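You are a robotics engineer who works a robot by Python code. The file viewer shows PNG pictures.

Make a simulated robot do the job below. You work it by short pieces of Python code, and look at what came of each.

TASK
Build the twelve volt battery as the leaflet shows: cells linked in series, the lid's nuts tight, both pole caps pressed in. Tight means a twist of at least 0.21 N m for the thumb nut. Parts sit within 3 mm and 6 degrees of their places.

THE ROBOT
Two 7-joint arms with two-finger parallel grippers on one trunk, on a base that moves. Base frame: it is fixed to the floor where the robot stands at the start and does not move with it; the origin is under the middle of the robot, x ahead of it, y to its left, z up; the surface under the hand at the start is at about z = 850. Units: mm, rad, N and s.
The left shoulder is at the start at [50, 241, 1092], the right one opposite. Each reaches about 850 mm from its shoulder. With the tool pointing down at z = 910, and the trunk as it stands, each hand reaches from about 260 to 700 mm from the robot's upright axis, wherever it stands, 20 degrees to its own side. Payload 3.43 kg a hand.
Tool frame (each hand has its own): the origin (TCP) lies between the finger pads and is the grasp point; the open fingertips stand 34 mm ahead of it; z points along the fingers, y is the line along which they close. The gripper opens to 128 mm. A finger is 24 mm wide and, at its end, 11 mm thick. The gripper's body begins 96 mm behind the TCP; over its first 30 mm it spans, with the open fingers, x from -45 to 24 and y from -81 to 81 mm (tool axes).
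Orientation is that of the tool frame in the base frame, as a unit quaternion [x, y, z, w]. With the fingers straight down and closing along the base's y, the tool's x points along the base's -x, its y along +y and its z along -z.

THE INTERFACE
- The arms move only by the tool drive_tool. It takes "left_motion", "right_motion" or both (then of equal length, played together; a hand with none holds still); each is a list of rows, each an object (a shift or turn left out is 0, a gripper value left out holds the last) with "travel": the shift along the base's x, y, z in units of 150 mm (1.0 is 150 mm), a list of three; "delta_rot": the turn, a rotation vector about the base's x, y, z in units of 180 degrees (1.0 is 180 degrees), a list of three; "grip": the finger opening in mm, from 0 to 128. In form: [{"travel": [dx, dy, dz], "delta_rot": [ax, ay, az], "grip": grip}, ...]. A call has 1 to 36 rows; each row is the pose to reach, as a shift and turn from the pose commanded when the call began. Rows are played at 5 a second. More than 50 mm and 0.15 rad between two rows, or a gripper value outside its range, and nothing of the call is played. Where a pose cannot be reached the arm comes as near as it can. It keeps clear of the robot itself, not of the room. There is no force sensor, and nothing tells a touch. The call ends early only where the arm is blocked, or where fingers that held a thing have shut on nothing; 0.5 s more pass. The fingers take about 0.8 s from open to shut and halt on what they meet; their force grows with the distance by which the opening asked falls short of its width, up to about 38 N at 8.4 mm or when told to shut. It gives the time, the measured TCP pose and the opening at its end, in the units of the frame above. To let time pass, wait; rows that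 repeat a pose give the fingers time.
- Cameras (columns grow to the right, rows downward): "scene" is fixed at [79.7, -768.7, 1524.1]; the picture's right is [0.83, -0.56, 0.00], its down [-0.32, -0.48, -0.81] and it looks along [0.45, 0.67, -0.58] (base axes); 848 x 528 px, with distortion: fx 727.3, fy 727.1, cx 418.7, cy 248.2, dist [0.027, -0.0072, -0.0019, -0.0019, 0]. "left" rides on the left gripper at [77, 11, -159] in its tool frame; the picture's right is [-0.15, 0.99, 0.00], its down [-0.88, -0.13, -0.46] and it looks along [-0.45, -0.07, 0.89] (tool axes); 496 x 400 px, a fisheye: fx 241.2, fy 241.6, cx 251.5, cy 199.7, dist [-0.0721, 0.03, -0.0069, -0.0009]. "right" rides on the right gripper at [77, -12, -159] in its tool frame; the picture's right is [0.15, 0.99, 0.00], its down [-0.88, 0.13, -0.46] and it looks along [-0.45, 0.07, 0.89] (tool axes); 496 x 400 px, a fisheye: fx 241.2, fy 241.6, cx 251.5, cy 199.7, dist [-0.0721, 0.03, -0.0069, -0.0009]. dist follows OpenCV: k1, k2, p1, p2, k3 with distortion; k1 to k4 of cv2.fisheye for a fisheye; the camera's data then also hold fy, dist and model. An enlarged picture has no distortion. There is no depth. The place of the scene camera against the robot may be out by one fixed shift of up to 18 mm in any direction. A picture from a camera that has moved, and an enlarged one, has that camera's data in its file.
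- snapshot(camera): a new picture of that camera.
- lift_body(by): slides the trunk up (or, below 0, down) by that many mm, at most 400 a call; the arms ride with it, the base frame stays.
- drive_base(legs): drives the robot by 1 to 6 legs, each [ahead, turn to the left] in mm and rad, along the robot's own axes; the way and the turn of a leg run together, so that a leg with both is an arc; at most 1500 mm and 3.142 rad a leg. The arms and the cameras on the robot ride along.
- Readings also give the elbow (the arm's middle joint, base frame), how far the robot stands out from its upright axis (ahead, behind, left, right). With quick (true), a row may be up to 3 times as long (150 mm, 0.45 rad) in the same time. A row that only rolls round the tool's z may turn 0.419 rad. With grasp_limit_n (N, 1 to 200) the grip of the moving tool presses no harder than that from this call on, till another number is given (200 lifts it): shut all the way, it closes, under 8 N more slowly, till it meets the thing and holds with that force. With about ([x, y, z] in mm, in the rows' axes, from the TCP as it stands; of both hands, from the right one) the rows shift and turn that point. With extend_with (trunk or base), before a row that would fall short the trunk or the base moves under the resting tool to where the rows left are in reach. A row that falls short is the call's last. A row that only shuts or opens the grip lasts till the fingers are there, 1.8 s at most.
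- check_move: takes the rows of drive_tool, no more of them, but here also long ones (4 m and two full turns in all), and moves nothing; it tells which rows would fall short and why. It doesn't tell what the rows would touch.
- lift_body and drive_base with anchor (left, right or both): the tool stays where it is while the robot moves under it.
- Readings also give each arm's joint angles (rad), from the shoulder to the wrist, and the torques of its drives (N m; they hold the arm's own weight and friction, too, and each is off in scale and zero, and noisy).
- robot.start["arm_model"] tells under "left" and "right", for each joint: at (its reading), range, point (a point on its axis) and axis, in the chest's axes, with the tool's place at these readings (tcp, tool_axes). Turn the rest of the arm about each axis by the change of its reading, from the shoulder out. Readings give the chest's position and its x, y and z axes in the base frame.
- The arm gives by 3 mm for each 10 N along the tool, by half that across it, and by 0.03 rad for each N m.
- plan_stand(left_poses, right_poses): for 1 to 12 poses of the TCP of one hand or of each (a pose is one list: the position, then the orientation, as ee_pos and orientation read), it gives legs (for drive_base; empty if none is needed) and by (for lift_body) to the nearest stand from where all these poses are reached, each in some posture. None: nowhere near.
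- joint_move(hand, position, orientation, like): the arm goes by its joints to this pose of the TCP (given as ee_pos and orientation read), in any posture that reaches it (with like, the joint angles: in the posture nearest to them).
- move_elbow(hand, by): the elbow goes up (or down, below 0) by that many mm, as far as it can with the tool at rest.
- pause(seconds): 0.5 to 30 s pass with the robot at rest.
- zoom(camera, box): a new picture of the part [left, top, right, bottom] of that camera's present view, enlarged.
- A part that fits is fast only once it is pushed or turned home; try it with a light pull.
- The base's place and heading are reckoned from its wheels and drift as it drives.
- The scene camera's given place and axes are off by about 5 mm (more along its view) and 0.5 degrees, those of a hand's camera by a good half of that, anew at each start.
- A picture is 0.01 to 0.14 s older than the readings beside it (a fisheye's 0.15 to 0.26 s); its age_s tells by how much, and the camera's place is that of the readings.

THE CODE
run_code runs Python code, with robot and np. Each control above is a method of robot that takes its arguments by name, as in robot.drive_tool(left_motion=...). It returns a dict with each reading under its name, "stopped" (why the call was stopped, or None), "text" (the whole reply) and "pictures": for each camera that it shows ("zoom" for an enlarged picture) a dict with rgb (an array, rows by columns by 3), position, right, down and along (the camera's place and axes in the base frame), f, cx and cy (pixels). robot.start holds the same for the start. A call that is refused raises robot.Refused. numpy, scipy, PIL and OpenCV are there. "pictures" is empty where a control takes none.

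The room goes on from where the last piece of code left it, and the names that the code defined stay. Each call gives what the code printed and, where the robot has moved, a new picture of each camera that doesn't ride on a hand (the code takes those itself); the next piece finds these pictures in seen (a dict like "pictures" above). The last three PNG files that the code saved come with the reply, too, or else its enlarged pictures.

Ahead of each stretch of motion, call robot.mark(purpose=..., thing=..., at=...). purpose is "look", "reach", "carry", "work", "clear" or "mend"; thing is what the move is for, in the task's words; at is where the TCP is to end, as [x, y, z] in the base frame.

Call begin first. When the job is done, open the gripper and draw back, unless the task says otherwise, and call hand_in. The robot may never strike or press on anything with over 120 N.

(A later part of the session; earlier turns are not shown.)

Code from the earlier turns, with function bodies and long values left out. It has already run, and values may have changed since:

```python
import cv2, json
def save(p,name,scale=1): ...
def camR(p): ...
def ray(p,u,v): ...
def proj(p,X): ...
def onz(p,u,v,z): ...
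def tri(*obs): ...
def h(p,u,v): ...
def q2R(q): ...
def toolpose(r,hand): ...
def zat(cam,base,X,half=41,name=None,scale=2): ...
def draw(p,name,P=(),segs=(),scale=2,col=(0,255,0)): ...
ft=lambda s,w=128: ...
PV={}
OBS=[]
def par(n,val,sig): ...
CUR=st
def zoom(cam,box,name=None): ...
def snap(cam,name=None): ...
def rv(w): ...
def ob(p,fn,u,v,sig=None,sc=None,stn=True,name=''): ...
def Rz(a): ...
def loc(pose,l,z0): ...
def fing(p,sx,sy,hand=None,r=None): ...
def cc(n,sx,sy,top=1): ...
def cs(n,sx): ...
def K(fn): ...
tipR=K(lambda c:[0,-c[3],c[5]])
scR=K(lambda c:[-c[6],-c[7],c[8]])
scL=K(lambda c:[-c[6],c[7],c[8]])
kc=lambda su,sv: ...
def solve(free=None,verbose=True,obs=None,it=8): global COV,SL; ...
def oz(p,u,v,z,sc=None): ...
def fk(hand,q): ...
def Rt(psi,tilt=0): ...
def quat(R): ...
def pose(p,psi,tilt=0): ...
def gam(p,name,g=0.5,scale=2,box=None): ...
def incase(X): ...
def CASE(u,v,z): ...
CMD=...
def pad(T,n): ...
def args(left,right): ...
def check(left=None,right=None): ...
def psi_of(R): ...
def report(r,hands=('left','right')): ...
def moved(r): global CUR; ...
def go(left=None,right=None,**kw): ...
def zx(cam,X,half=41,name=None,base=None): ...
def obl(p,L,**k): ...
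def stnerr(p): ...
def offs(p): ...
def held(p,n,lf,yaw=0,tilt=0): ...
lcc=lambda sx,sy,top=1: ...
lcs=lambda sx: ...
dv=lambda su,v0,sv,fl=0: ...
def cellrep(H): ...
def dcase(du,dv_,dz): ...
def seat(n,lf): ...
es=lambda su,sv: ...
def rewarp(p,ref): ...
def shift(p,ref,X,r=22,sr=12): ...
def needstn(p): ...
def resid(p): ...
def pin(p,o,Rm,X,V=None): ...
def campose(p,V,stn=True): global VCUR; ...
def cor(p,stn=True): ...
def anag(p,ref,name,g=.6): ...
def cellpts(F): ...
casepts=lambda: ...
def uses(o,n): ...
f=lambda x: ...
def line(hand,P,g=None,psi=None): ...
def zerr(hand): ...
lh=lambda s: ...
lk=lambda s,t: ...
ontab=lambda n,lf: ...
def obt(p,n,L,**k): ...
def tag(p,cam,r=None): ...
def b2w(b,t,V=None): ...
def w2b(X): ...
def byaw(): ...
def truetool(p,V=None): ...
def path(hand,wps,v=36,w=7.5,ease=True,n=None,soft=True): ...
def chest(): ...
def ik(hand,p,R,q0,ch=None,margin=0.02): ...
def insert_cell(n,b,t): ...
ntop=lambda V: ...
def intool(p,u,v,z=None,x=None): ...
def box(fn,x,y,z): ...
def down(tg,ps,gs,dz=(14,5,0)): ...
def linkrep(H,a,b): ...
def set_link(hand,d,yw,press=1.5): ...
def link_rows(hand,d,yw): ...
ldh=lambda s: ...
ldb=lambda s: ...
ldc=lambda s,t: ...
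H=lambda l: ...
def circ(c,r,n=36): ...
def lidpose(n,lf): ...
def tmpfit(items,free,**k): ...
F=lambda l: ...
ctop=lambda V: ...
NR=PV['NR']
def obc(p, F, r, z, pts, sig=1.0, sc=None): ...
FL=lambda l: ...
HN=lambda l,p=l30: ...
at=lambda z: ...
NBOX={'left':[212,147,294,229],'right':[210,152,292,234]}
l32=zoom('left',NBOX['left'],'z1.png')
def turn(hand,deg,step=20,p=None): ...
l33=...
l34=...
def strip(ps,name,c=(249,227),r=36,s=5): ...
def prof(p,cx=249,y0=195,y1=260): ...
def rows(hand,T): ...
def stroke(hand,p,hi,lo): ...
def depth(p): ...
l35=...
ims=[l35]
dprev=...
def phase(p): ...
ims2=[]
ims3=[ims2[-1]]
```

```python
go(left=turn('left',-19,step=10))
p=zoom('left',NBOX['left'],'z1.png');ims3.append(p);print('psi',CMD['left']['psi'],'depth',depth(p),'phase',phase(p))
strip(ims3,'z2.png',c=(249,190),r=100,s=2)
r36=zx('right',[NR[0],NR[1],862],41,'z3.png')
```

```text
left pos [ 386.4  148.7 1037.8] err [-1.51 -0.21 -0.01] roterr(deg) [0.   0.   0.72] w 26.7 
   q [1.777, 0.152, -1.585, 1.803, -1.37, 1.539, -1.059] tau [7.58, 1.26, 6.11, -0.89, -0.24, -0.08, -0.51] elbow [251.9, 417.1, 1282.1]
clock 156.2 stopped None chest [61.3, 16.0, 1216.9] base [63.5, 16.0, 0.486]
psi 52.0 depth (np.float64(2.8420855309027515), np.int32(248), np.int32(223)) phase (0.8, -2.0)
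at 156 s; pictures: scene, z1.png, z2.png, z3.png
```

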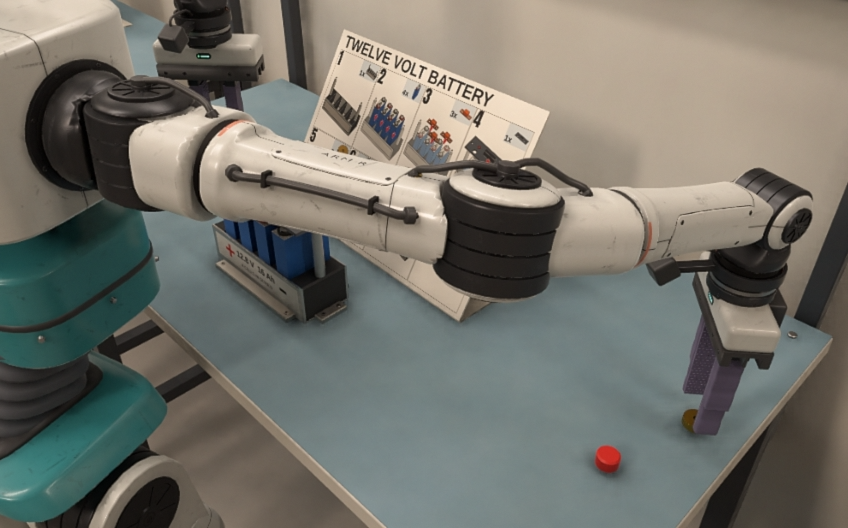

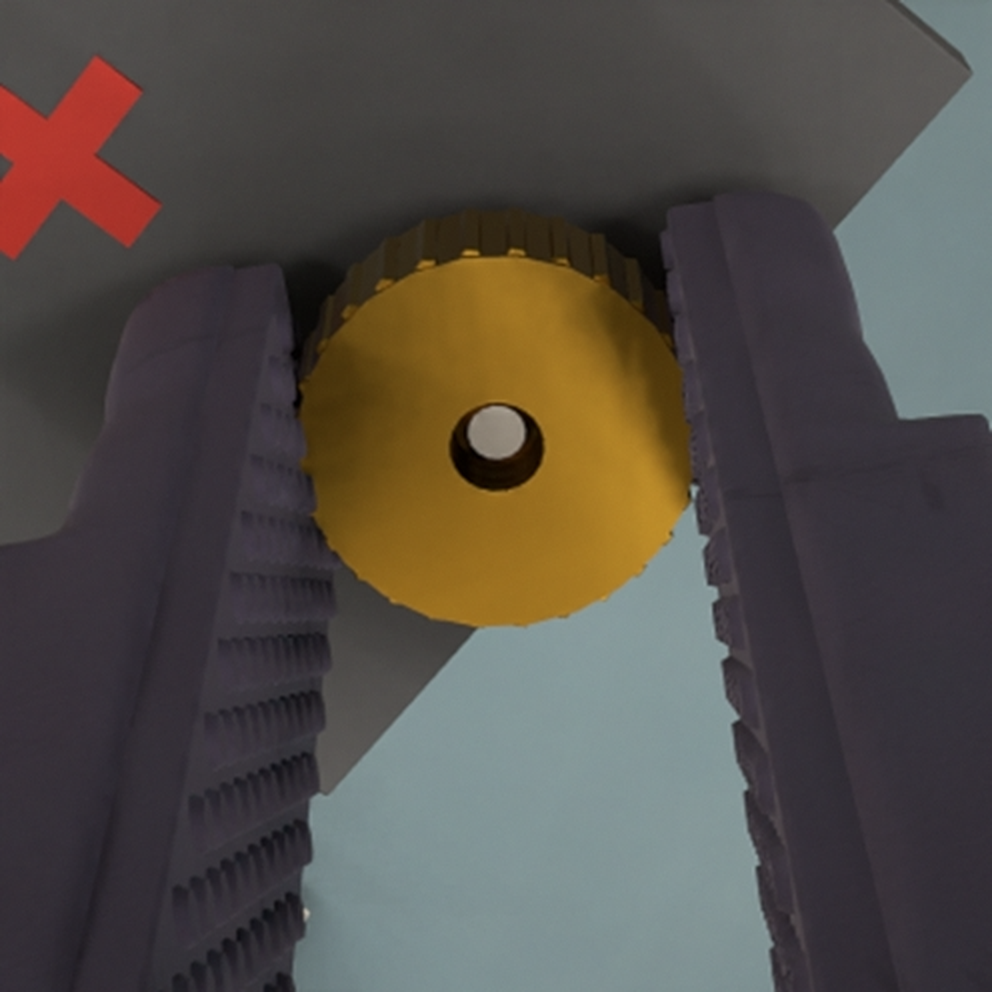

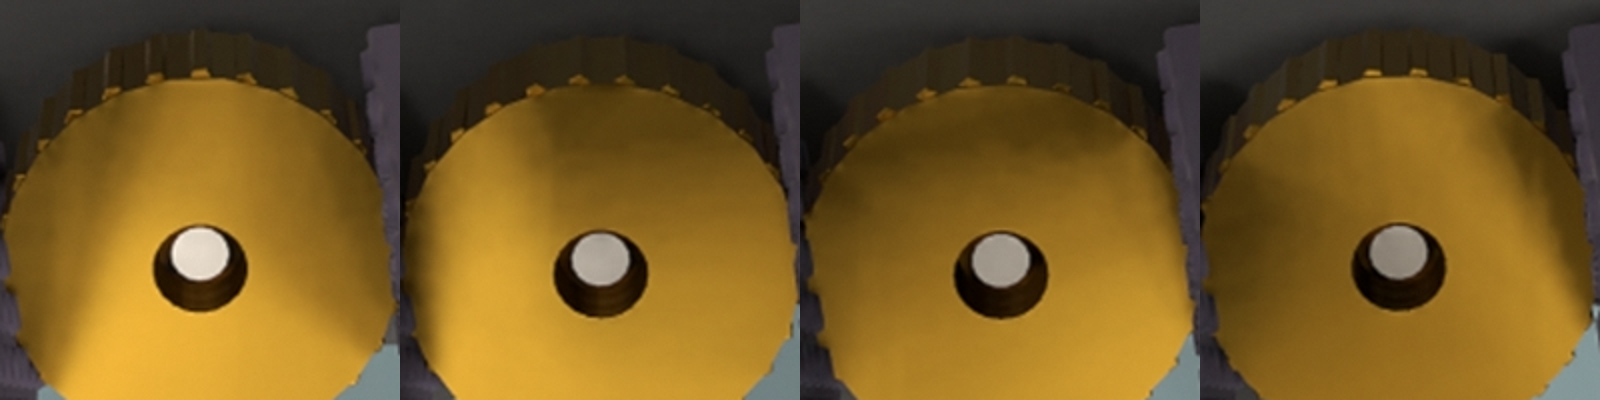

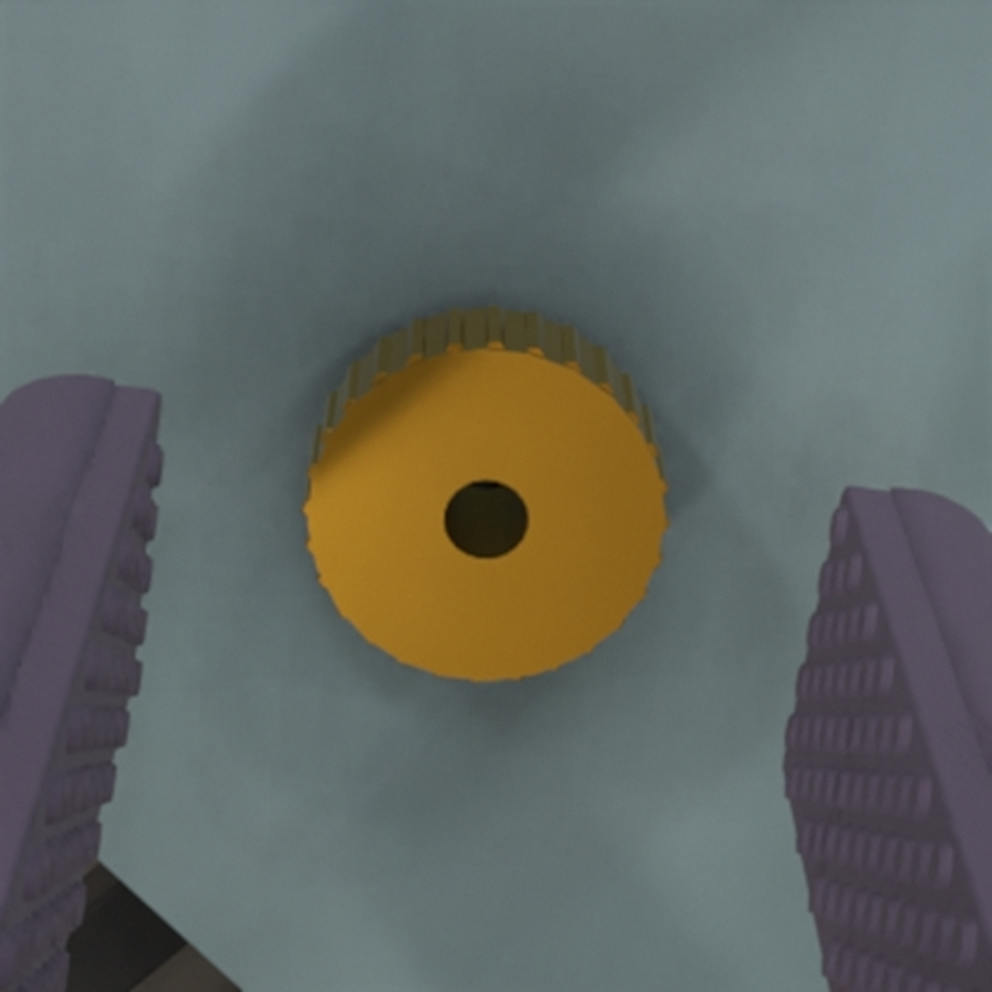

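```python
obt(r36,'NR',[(ntop,486.5,519)]);solve(free=[r36['stn']],obs=OBS[-1:],it=3)
eN,erN=offs(r36);print(eN,erN)
zt=PV['zt'][0];NR=PV['NR'];gN=np.array([NR[0],NR[1],zt+37.5])-eN
cl=CMD['left']['p'];cr=CMD['right']['p']
robot.mark(purpose='clear',thing='thumb nut',at=[400.,335.,1085.])
go(left=line('left',[cl],g=44))
TL=path('left',[([cl[0],cl[1],1060],None,None),([cl[0]+3,cl[1]+45,1083],47,None),([400,335,1085],10,48)],soft=False)
TR=path('right',[(gN,None,42)],n=len(TL))
robot.mark(purpose='reach',thing='thumb nut',at=gN.tolist())
go(TL,TR)
r37=zoom('right',NBOX['right'],'z1.png');l37=zx('left',CASE(0,70,150),41,'z2.png')
```

```text
stn_right58 [ 0.6058  1.2106 -0.0459  0.0002 -0.0001 -0.    ] +- [0.511 0.345 1.392 0.003 0.003 0.003]
rms 0.053331483646872076
[ 1.22  0.8  -0.55] [ 0.01 -0.01 -0.01]
left pos [ 386.4  148.6 1037.9] err [-1.51 -0.31  0.09] roterr(deg) [-0.05 -0.15  0.21] w 43.7 
   q [1.775, 0.152, -1.585, 1.803, -1.37, 1.541, -1.068] tau [7.97, 2.33, 5.84, -1.47, -0.12, -0.05, -0.15] elbow [251.9, 417.1, 1282.1]
clock 156.7 stopped None chest [61.4, 16.0, 1216.9] base [63.5, 16.0, 0.486]
left pos [ 399.   335.7 1084.5] err [-1.   0.7 -0.5] roterr(deg) [-0.03  0.34 -0.02] w 47.6 
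   q [1.759, 0.569, -1.487, 1.719, -1.379, 1.735, -2.279] tau [8.93, 1.79, 5.83, -1.05, -0.18, -0.08, -0.08] elbow [157.8, 509.5, 1266.7]
right pos [ 676.  -474.8  886.9] err [-1.45 -1.38 -1.38] roterr(deg) [ 0.04  0.11 -0.13] w 43.3 
   q [1.41, 1.524, -1.763, 0.988, -1.377, 1.276, -2.522] tau [5.44, 2.86, 4.25, -1.06, -0.02, 0.1, 0.03] elbow [388.4, -432.0, 1207.7]
clock 159.0 stopped None chest [61.6, 16.0, 1217.3] base [63.5, 16.0, 0.486]
at 159 s; pictures: scene, z1.png, z2.png
```

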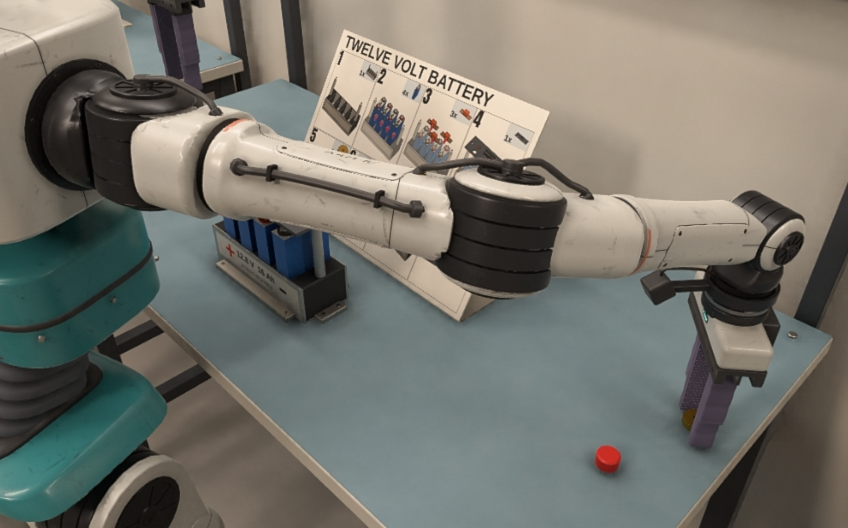

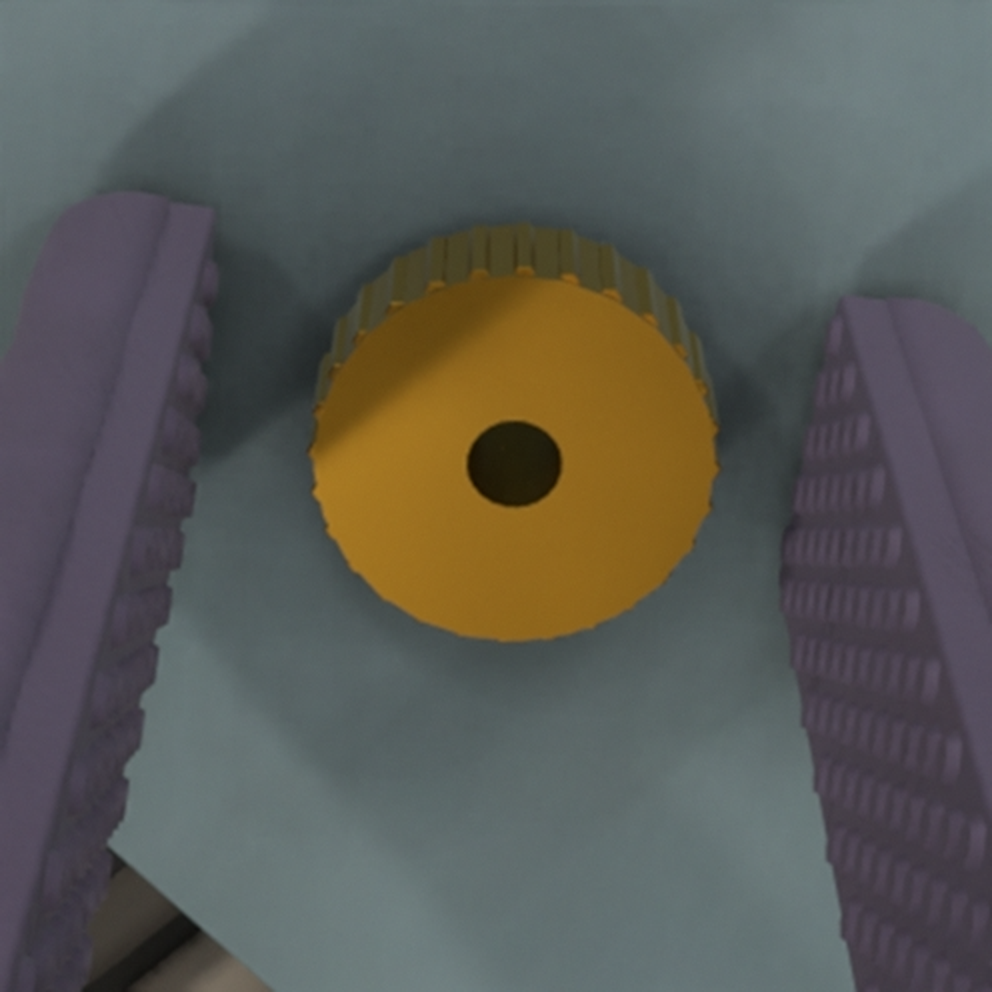

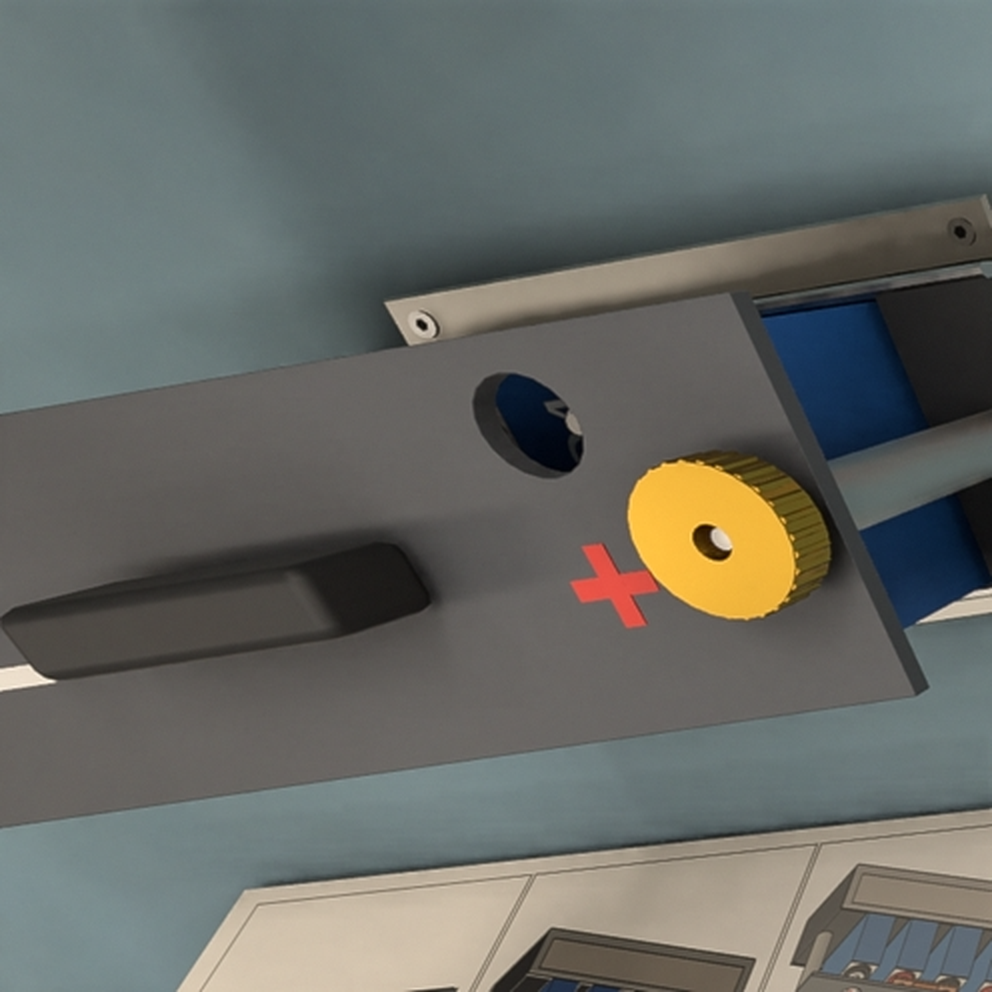

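```python
import inspect
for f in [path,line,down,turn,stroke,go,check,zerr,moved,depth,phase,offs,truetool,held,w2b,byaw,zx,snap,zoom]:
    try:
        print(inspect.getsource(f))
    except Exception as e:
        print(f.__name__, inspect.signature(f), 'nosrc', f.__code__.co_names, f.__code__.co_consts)
print(CMD)
print(NBOX)
p=zoom('right',NBOX['right'],'r38')
s=snap('scene','s38')
```

```text
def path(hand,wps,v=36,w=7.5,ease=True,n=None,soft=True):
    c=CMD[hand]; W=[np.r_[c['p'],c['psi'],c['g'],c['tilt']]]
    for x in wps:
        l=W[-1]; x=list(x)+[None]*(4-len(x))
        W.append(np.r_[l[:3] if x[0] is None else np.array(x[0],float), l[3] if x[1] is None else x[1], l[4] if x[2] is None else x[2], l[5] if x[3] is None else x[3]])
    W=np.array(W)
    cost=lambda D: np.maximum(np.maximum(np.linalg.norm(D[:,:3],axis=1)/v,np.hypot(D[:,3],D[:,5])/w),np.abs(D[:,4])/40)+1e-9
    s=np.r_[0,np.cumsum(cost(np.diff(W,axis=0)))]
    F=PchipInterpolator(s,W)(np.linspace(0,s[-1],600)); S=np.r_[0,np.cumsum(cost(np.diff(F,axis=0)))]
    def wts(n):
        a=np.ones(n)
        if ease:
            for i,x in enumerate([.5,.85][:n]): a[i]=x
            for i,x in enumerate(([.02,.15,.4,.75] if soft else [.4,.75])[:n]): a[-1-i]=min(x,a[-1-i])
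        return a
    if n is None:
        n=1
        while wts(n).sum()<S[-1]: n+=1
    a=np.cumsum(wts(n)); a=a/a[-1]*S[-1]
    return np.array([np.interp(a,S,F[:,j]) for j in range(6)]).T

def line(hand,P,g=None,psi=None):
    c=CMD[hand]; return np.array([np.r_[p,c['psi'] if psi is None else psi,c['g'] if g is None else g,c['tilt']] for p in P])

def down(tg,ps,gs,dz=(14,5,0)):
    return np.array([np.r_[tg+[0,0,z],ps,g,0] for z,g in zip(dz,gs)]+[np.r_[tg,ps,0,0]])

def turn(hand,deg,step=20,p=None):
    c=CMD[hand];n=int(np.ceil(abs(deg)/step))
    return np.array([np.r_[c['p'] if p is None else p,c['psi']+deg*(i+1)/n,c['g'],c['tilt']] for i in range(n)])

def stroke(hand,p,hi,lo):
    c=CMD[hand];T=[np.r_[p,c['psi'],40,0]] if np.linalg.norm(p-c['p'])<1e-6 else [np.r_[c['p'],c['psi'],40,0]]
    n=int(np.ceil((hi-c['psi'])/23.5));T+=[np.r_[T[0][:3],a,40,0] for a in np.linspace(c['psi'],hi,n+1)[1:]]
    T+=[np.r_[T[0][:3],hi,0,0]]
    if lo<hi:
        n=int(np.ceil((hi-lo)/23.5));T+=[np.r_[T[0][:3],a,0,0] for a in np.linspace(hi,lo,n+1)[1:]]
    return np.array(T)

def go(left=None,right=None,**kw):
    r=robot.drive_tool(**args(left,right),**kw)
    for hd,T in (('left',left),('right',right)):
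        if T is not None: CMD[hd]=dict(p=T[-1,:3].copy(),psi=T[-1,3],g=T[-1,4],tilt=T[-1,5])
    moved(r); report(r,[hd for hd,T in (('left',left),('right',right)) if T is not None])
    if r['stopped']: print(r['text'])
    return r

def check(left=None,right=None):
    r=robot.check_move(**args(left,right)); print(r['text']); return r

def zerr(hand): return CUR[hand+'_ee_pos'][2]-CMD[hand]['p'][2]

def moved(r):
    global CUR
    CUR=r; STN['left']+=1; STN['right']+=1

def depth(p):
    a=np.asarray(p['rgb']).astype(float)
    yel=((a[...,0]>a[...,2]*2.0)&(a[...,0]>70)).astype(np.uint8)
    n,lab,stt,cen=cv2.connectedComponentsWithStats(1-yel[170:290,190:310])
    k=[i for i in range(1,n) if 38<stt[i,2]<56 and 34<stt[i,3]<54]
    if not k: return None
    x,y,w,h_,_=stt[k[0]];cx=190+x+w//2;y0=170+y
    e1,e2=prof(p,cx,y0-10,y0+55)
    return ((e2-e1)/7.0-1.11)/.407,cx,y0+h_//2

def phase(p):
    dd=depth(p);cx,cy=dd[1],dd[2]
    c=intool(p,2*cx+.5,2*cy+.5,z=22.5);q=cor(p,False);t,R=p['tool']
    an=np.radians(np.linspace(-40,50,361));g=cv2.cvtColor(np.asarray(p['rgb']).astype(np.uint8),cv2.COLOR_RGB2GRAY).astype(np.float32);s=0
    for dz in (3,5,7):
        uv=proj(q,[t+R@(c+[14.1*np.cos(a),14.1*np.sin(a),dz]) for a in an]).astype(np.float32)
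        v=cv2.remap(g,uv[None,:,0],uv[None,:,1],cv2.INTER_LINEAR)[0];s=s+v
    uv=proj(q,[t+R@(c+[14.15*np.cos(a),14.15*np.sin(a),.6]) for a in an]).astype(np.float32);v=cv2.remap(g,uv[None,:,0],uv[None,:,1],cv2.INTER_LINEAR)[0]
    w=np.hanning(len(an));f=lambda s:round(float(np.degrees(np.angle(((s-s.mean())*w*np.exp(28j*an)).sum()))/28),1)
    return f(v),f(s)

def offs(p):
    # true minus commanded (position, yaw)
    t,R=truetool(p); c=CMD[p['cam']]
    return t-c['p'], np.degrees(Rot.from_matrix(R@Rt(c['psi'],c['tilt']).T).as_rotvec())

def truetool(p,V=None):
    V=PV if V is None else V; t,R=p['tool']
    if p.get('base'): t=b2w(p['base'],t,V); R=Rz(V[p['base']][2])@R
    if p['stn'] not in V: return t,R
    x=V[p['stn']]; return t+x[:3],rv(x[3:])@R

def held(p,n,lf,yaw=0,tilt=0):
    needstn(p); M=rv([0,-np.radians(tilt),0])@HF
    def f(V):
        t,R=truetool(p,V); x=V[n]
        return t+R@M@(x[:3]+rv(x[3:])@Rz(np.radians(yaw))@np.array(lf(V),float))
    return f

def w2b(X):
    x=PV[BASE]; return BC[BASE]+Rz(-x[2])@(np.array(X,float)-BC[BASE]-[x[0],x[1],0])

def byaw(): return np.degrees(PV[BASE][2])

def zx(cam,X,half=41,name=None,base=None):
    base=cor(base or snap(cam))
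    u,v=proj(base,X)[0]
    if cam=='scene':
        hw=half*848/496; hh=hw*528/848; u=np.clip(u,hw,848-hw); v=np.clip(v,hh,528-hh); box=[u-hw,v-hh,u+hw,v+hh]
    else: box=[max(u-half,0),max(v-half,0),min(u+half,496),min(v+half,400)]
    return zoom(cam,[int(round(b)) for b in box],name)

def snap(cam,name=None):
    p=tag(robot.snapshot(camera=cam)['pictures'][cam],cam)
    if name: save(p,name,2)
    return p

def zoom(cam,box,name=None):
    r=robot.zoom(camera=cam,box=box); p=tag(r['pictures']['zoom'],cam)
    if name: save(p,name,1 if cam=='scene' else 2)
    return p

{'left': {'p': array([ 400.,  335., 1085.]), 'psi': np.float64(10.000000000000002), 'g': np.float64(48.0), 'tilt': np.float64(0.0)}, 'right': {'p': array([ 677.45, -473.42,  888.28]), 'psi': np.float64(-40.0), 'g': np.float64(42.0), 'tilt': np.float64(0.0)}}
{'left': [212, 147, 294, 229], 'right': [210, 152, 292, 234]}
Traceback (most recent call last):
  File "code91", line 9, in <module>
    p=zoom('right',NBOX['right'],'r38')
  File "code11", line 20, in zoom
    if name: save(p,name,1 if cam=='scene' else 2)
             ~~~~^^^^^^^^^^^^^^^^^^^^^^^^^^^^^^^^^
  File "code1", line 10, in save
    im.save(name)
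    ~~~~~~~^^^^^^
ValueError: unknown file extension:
at 159 s; pictures: 372_zoom.png
```

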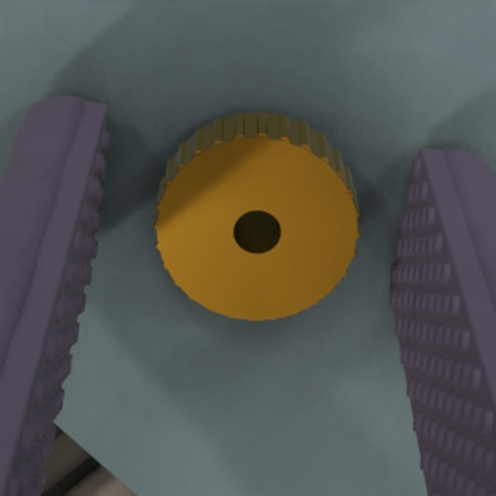

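```python
s=snap('scene','s38.png')
print({k:np.round(v,3).tolist() for k,v in PV.items() if not k.startswith(('left','right')) or len(k)<7})
```

```text
{'cam_scene': [11.427, 8.893, 21.393, 0.008, 0.004, -0.001], 'cam_left': [-0.413, -1.012, -0.337, 0.004, -0.001, 0.0], 'cam_right': [5.004, -0.616, 2.346, 0.003, -0.0, 0.002], 'zt': [850.239], 'fing': [11.76, 0.882, 34.248], 'cell': [69.749, 27.065, 118.72, 43.988, 134.948], 'A': [424.254, -121.628, -0.54], 'B': [410.986, -243.36, 0.421], 'C': [672.622, -312.754, 0.196], 'D': [801.669, -226.737, 0.885], 'stn_left0': [-0.115, 0.931, -0.339, 0.0, 0.001, 0.001], 'stn_right0': [0.159, 0.033, -0.414, 0.0, -0.0, 0.0], 'case': [405.219, 51.735, 0.184], 'cs': [38.135, 107.847, 59.156, 99.83, 144.317, 161.513, 47.469, 78.906, 8.387], 'stn_right1': [0.93, 0.222, -0.64, 0.0, -0.001, 0.0], 'stn_left1': [0.376, 1.843, 0.0, 0.0, -0.0, 0.001], 'stn_right2': [0.515, 0.729, 2.285, 0.0, 0.002, 0.009], 'stn_left2': [0.763, -1.121, 1.05, -0.001, 0.001, 0.002], 'hB': [-0.059, -1.507, 6.094, 0.003, 0.001, 0.0], 'stn_right3': [0.0, 0.0, 0.0, -0.0, -0.0, 0.0], 'hB2': [-0.018, -1.306, 6.373, 0.002, -0.001, 0.0], 'stn_right4': [0.676, -0.142, 0.497, -0.002, -0.0, -0.003], 'dv': [35.676, 7.177, 55.564, 2.533], 'stn_left4': [1.296, -0.692, 0.436, 0.0, -0.0, 0.001], 'stn_right8': [0.479, -1.518, -0.277, 0.003, -0.003, 0.002], 'S3': [-0.545, -20.908, 0.0, 3.012], 'hA': [-0.069, 0.767, 4.426, 0.002, -0.001, -0.0], 'es': [12.987, 116.313], 'stn_right10': [1.95, -0.383, 8.343, -0.0, 0.003, 0.001], 'stn_left10': [0.81, -0.717, -0.098, 0.0, 0.0, 0.0], 'k_scene': [-0.001, 0.001, -0.003, 0.042, -0.026], 'k_left': [0.001, 0.0, 0.0, -0.354, -0.266], 'k_right': [-0.001, 0.001, 0.0, -0.006, -0.563], 'S4': [-0.499, -63.675, -0.003, 3.077], 'link': [42.976, 60.702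, 17.611, 1.784, 24.0, 17.0], 'K1': [297.938, 179.969, 1.493], 'K2': [512.232, 313.757, 0.328], 'K3': [677.114, -235.659, 0.462], 'stn_left14': [0.482, -0.92, 1.028, -0.001, -0.001, -0.007], 'base1': [0.274, -0.229, 0.002], 'stn_right15': [-0.23, -0.241, -0.369, 0.001, 0.0, 0.0], 'stn_left15': [-0.6, 1.135, -0.066, -0.0, -0.0, 0.001], 'stn_right16': [0.967, 0.391, -0.555, 0.0, 0.001, -0.001], 'hD': [-0.046, -0.716, 5.741, 0.004, 0.0, 0.001], 'stn_right18': [-0.814, -0.723, 2.166, -0.001, 0.001, 0.001], 'stn_right22': [-0.968, -1.167, 1.405, 0.0, 0.001, 0.001], 'nut': [28.0, 14.263, 6.0, 14.0], 'NR': [678.67, -472.62, 0.0], 'NL': [347.477, 318.552, 0.0], 'hC': [-0.108, -2.215, 6.086, -0.0, -0.004, -0.002], 'stn_right24': [-0.167, 0.379, 0.208, -0.0, 0.0, 0.001], 'S2': [-0.631, 21.517, -0.001, 3.033], 'stn_right28': [-1.075, 0.163, -0.312, 0.0, 0.0, -0.001], 'stn_left28': [0.161, 0.343, 0.492, 0.0, -0.0, 0.0], 'S1': [0.538, 64.216, 0.007, 3.103], 'hK1': [0.2, 0.39, -36.029, 0.0, -0.001, -0.001], 'stn_left30': [-0.202, 0.267, -1.604, -0.0, -0.001, -0.003], 'stn_right30': [0.352, -0.394, -0.204, 0.0, -0.001, 0.0], 'hK3': [-0.044, -0.825, -36.726, -0.009, -0.001, 0.002], 'stn_right33': [0.407, 0.171, -0.184, -0.001, -0.001, -0.003], 'stn_left33': [-0.106, 0.47, -0.848, 0.0, 0.0, 0.001], 'lid': [111.707, 37.812, 4.258, 99.823, 64.514, 22.049], 'LID': [486.964, -351.764, 0.38], 'hK2': [0.148, 1.195, -36.639, -0.01, -0.001, -0.002], 'stn_left36': [0.079, -0.773, 0.638, 0.002, -0.0, 0.002], 'stn_right36': [-0.035, -0.013, 0.53, 0.0, -0.0, 0.001], 'hL': [-0.119, 0.395, -41.246, -0.003, -0.003, -0.001], 'stn_right39': [0.358, 0.113, 0.609, -0.0, -0.0, 0.0], 'stn_left39': [0.008, 0.846, 0.039, 0.0, -0.0, 0.0], 'L28': [0.0, 0.0, 145.0, 0.0, 0.0, 0.0], 'stn_right41': [0.0, 0.0, 0.0, 0.0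, 0.0, 0.0], 'L27': [0.0, 0.0, 145.0, 0.0, 0.0, 0.0], 'stn_right40': [0.0, 0.0, 0.0, 0.0, 0.0, 0.0], 'L29': [0.0, 0.0, 145.0, 0.0, 0.0, 0.0], 'stn_right42': [0.0, 0.0, 0.0, 0.0, 0.0, 0.0], 'cap': [19.909], 'CR': [554.191, -455.831, 0.0], 'CB': [695.709, 336.993, 0.0], 'LP': [-0.876, 0.165, 144.463, 0.001, -0.001, 0.001], 'hNL': [0.096, -0.242, -36.493, 0.0, 0.0, 0.0], 'stn_left44': [1.142, 0.029, 0.313, -0.001, -0.002, 0.002], 'stn_right44': [0.733, -1.004, 0.458, -0.0, -0.0, -0.0], 'stn_right58': [0.606, 1.211, -0.046, 0.0, -0.0, -0.0]}
at 159 s; pictures: s38.png
```

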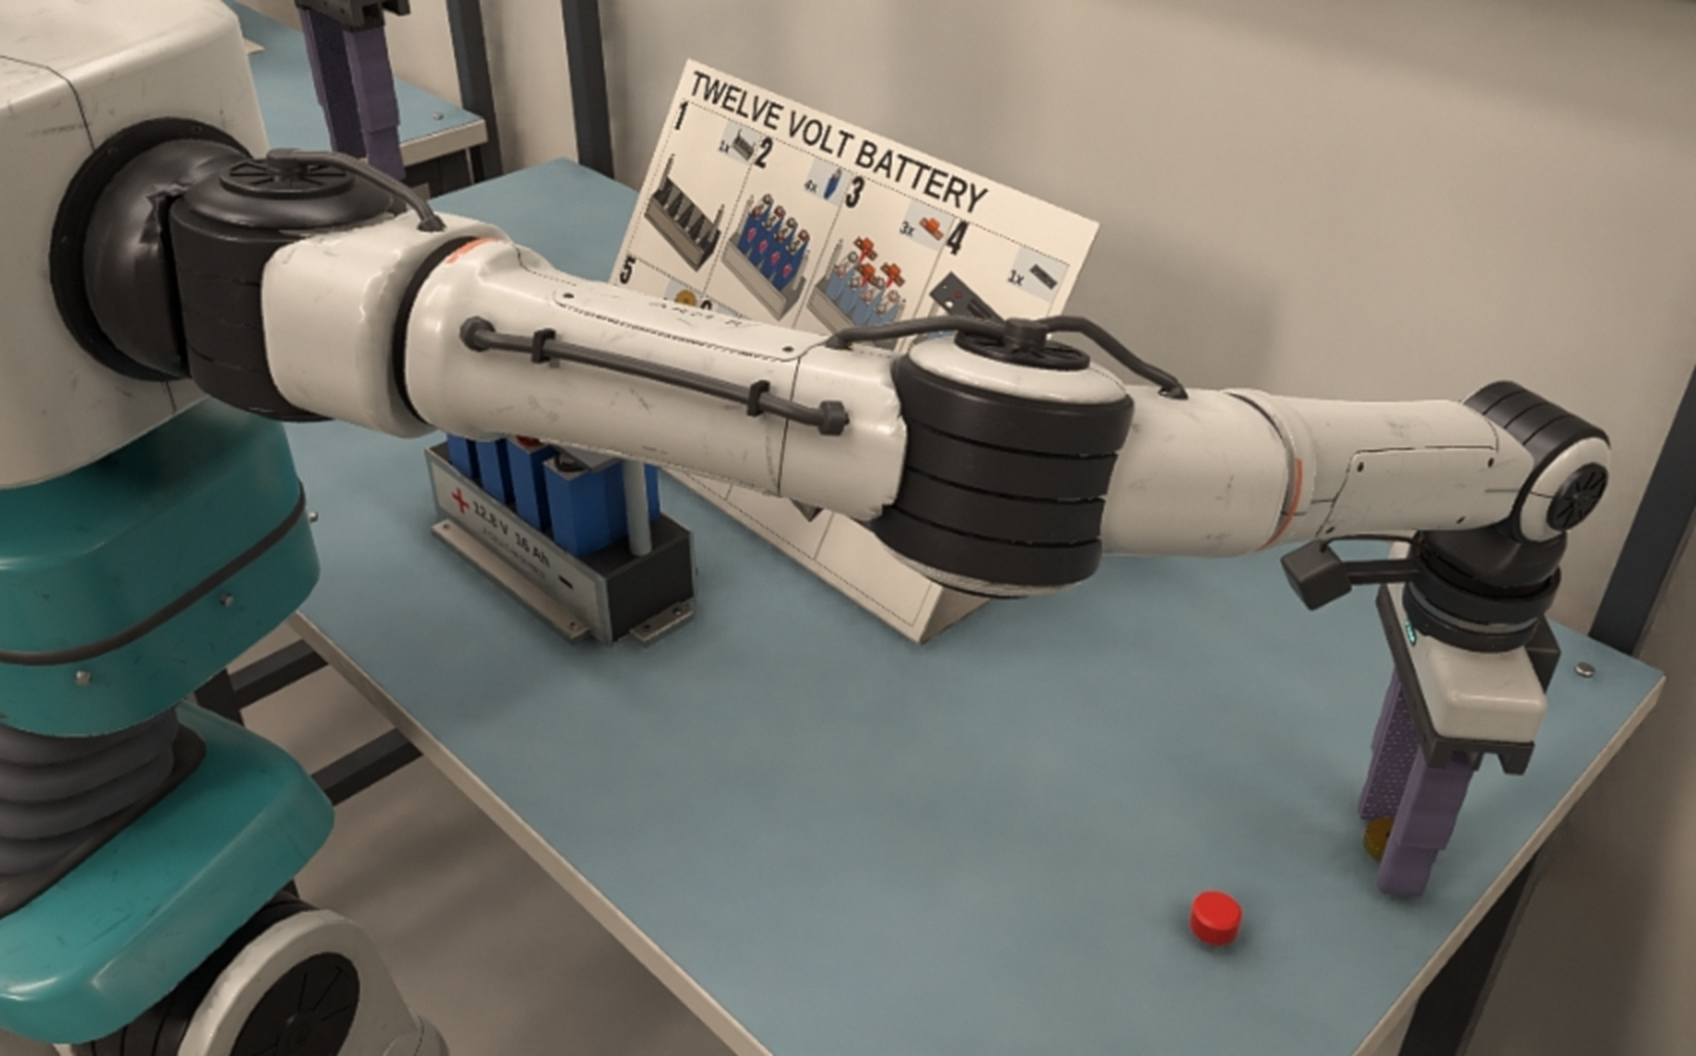

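```python
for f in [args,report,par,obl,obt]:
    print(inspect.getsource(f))
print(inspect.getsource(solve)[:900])
r38=zoom('right',NBOX['right'],'r38.png')
print(intool(r38,514,464,z=22.5), offs(r38), r38['stn'])
print(tipR(PV), w2b(tipR(PV)))
print(CUR['right_ee_pos'],CUR.keys())
```

```text
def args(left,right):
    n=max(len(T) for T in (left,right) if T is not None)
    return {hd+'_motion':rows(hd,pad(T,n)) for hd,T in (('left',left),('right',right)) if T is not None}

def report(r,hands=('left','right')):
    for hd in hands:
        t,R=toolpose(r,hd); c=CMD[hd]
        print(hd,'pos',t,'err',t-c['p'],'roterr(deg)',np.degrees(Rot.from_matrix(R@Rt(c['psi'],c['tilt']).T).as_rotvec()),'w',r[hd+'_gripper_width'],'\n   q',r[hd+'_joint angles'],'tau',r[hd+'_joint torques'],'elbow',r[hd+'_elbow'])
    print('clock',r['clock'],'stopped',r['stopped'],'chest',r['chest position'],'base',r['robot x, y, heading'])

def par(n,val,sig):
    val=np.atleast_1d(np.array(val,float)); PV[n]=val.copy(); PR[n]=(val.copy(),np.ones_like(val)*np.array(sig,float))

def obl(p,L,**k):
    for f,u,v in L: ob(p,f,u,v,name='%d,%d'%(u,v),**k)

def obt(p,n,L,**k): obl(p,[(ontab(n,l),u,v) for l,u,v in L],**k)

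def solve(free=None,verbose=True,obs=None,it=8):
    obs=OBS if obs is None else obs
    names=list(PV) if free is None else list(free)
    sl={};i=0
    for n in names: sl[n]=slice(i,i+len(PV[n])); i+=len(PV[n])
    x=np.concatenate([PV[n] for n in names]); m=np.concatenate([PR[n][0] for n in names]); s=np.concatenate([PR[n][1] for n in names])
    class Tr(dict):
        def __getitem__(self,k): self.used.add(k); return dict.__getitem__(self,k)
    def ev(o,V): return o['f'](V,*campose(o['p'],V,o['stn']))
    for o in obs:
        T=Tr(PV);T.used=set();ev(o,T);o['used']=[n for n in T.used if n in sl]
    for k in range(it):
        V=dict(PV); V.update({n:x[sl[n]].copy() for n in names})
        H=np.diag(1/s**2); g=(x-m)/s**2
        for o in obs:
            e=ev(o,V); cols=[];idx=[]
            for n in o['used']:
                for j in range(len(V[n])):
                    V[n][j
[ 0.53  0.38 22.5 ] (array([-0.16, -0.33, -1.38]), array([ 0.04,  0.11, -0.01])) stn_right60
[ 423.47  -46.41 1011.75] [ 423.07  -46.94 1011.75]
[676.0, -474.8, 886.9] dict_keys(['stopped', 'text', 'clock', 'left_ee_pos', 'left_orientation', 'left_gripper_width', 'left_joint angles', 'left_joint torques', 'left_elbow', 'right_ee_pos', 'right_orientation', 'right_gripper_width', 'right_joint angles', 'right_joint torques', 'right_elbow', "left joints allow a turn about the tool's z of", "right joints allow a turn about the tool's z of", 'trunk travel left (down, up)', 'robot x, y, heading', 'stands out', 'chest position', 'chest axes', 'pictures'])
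at 159 s; pictures: r38.png
```

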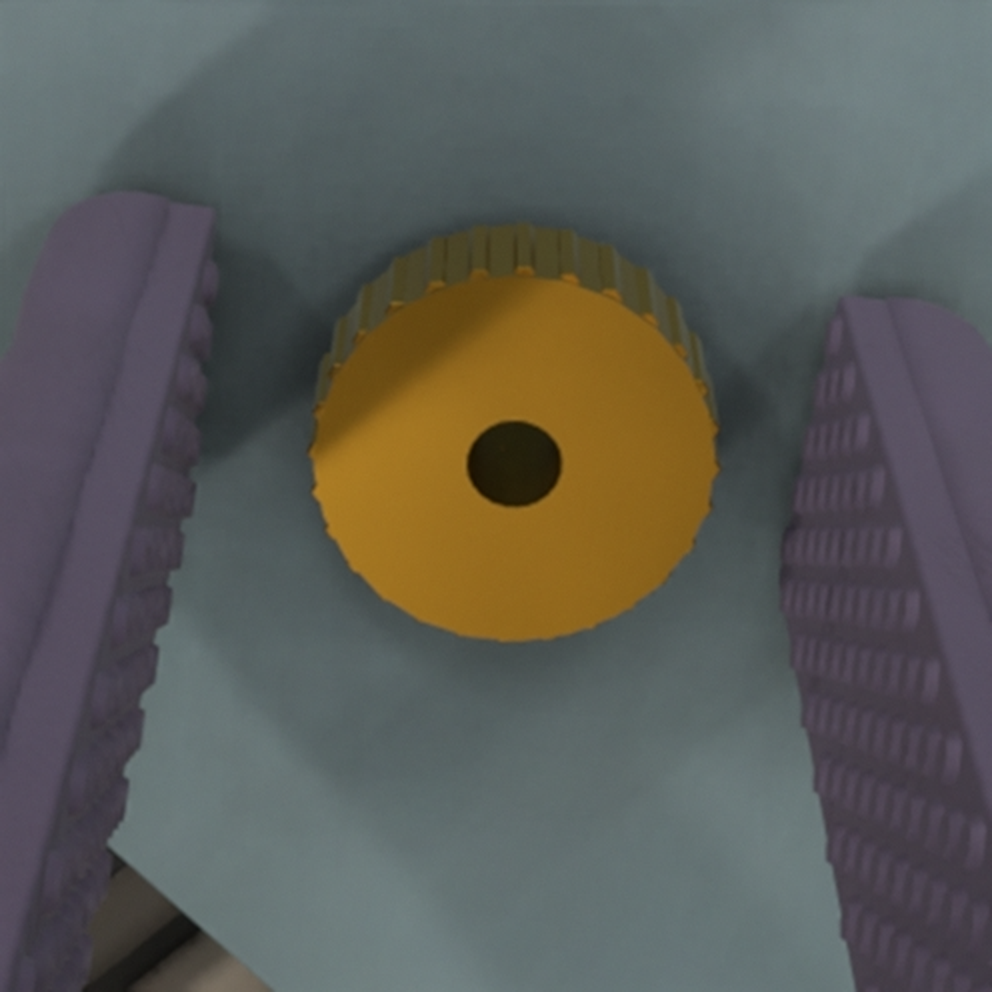

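```python
hov=w2b(tipR(PV))+[0,0,41.6]
p0=CMD['right']['p'].copy()
robot.mark(purpose='reach',thing='right thumb nut',at=p0.tolist())
r=go(right=np.array([np.r_[p0,-40,0,0]]),grasp_limit_n=200)
r39=zoom('right',NBOX['right'],'r39.png')
T=path('right',[(p0+[-3,4,35],-38,0),([610,-370,1010],-8,0),([500,-180,1072],40,0),(hov+[6,-10,14],70,0),(hov,72,0)])
print(len(T)); c=check(right=T)
if 24<r['right_gripper_width']<30 and 'every row is in reach' in c['text']:
    robot.mark(purpose='carry',thing='right thumb nut',at=hov.tolist())
    r=go(right=T)
    print(r["right joints allow a turn about the tool's z of"])
    r40=zoom('right',NBOX['right'],'r40.png'); r41=snap('right','r41.png')
```

```text
right pos [ 675.6 -474.5  887.1] err [-1.85 -1.08 -1.18] roterr(deg) [ 0.04  0.11 -0.13] w 25.1 
   q [1.408, 1.524, -1.761, 0.991, -1.377, 1.276, -2.522] tau [5.14, 1.97, 4.32, -1.18, -0.01, 0.09, 0.02] elbow [388.4, -432.0, 1207.7]
clock 160.0 stopped None chest [61.4, 16.1, 1217.3] base [63.5, 16.0, 0.486]
20
every row is in reach
right pos [ 421.7  -47.4 1053.4] err [-1.37 -0.46  0.05] roterr(deg) [-0.09 -0.07 -0.14] w 25.1 
   q [1.759, 1.101, -1.461, 2.429, -1.306, 1.686, -2.562] tau [7.12, -1.01, 4.11, -1.18, -0.05, 0.05, 0.03] elbow [479.5, -339.4, 1248.3]
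clock 164.2 stopped None chest [61.0, 15.8, 1217.4] base [63.5, 16.0, 0.486]
[5.585, -0.349]
at 164 s; pictures: scene, r39.png, r40.png, r41.png
```

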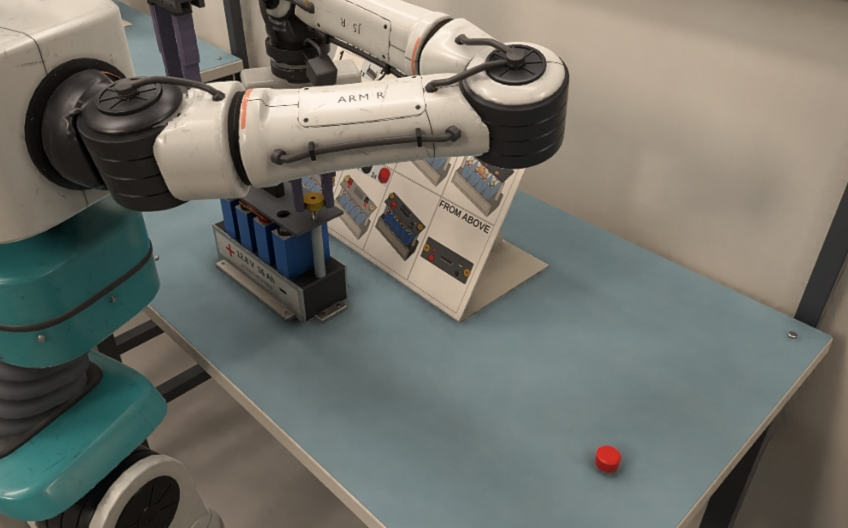

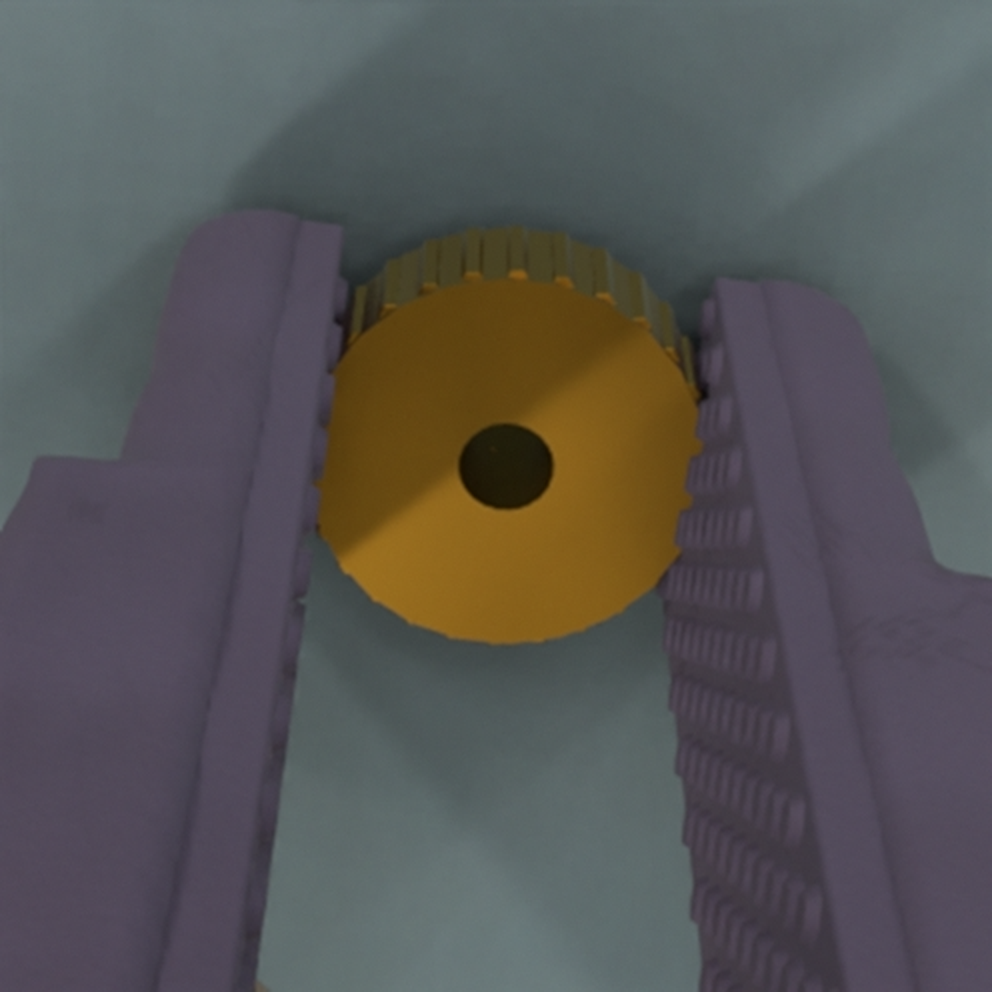

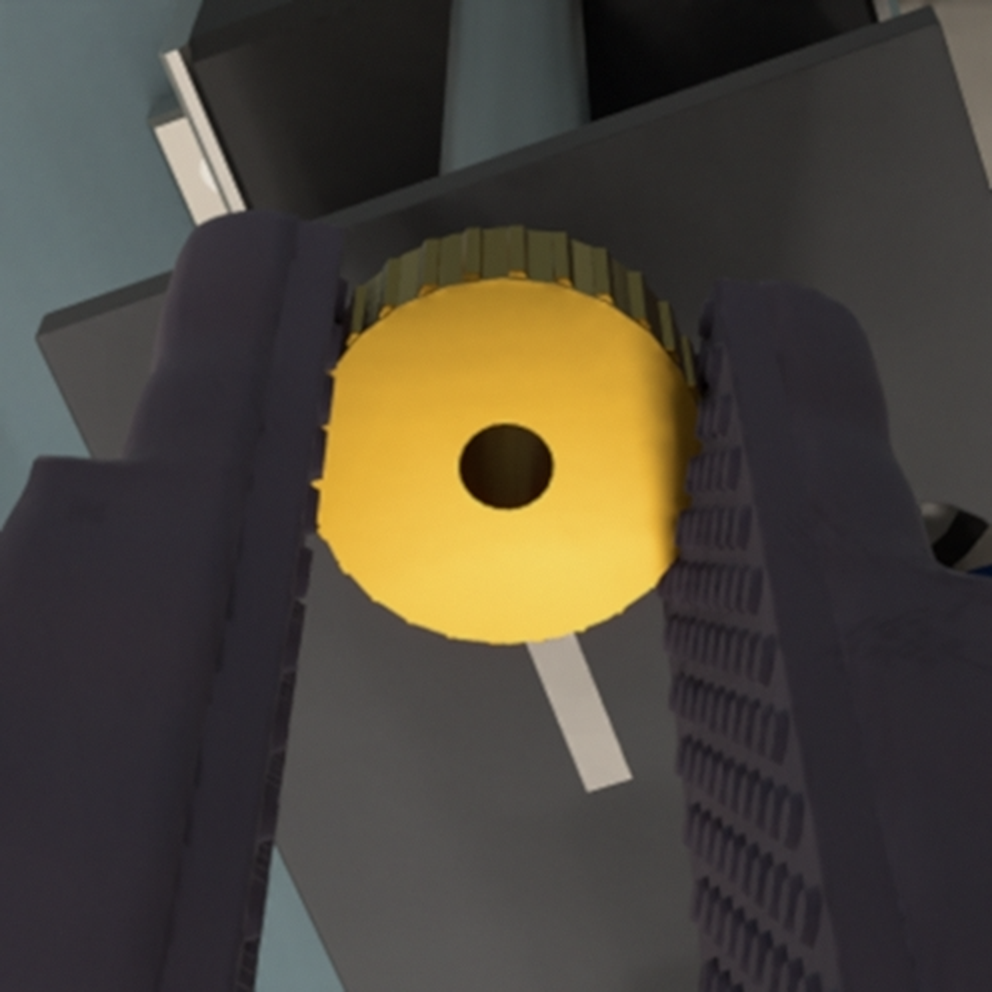

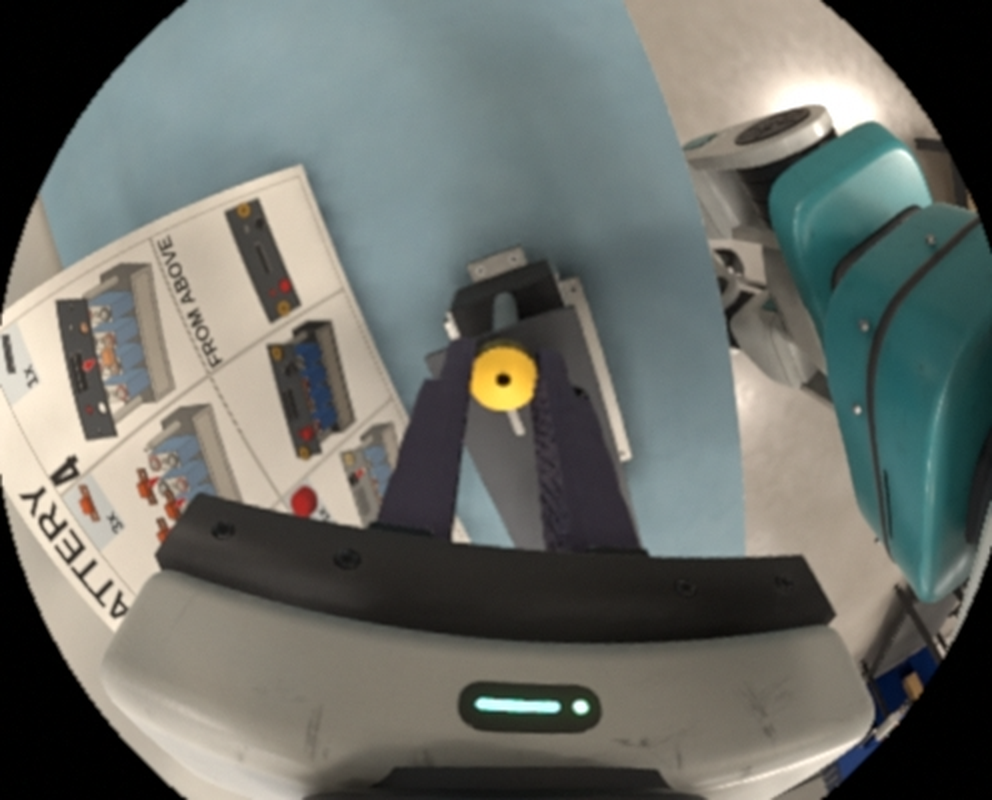

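```python
r42=zoom('right',[222,112,304,194],'r42.png')
r43=zoom('right',[262,170,344,252],'r43.png')
s39=zx('scene',tipR(PV),41,'s39.png')
for nm,f in dict(e1=es(1,-1),e2=es(-1,-1),scR=scR,scL=scL,k1=kc(1,-1),k2=kc(-1,-1),l1=FL(ldc(-1,1)),l2=FL(ldc(-1,-1))).items():
    print(nm,[np.round(proj(cor(p),f(PV))[0]*2+.5,1) for p in (r40,r42,r43)])
print(proj(cor(s39),tipR(PV)))
```

```text
e1 [array([ 352.2, -196.9]), array([212.8, 319.1]), array([-255.4, -368.1])]
e2 [array([ 552.2, -272.4]), array([402.6, 247.4]), array([ -67.9, -438.9])]
scR [array([914.9, -81. ]), array([746.8, 429.1]), array([ 272. , -259.5])]
scL [array([1218.2,  916.2]), array([1034.6, 1375.3]), array([556.3, 675.2])]
k1 [array([143. ,  55.7]), array([ 14.3, 558.8]), array([-451.5, -131.3])]
k2 [array([ 812.2, -189.8]), array([649.3, 325.8]), array([ 175.7, -361.5])]
l1 [array([915.4,  10.3]), array([747.3, 515.7]), array([ 272.5, -173.9])]
l2 [array([  8.3, 331.5]), array([-113.4,  820.5]), array([-577.7,  127.2])]
[[425.83 252.  ]]
at 164 s; pictures: r42.png, r43.png, s39.png
```

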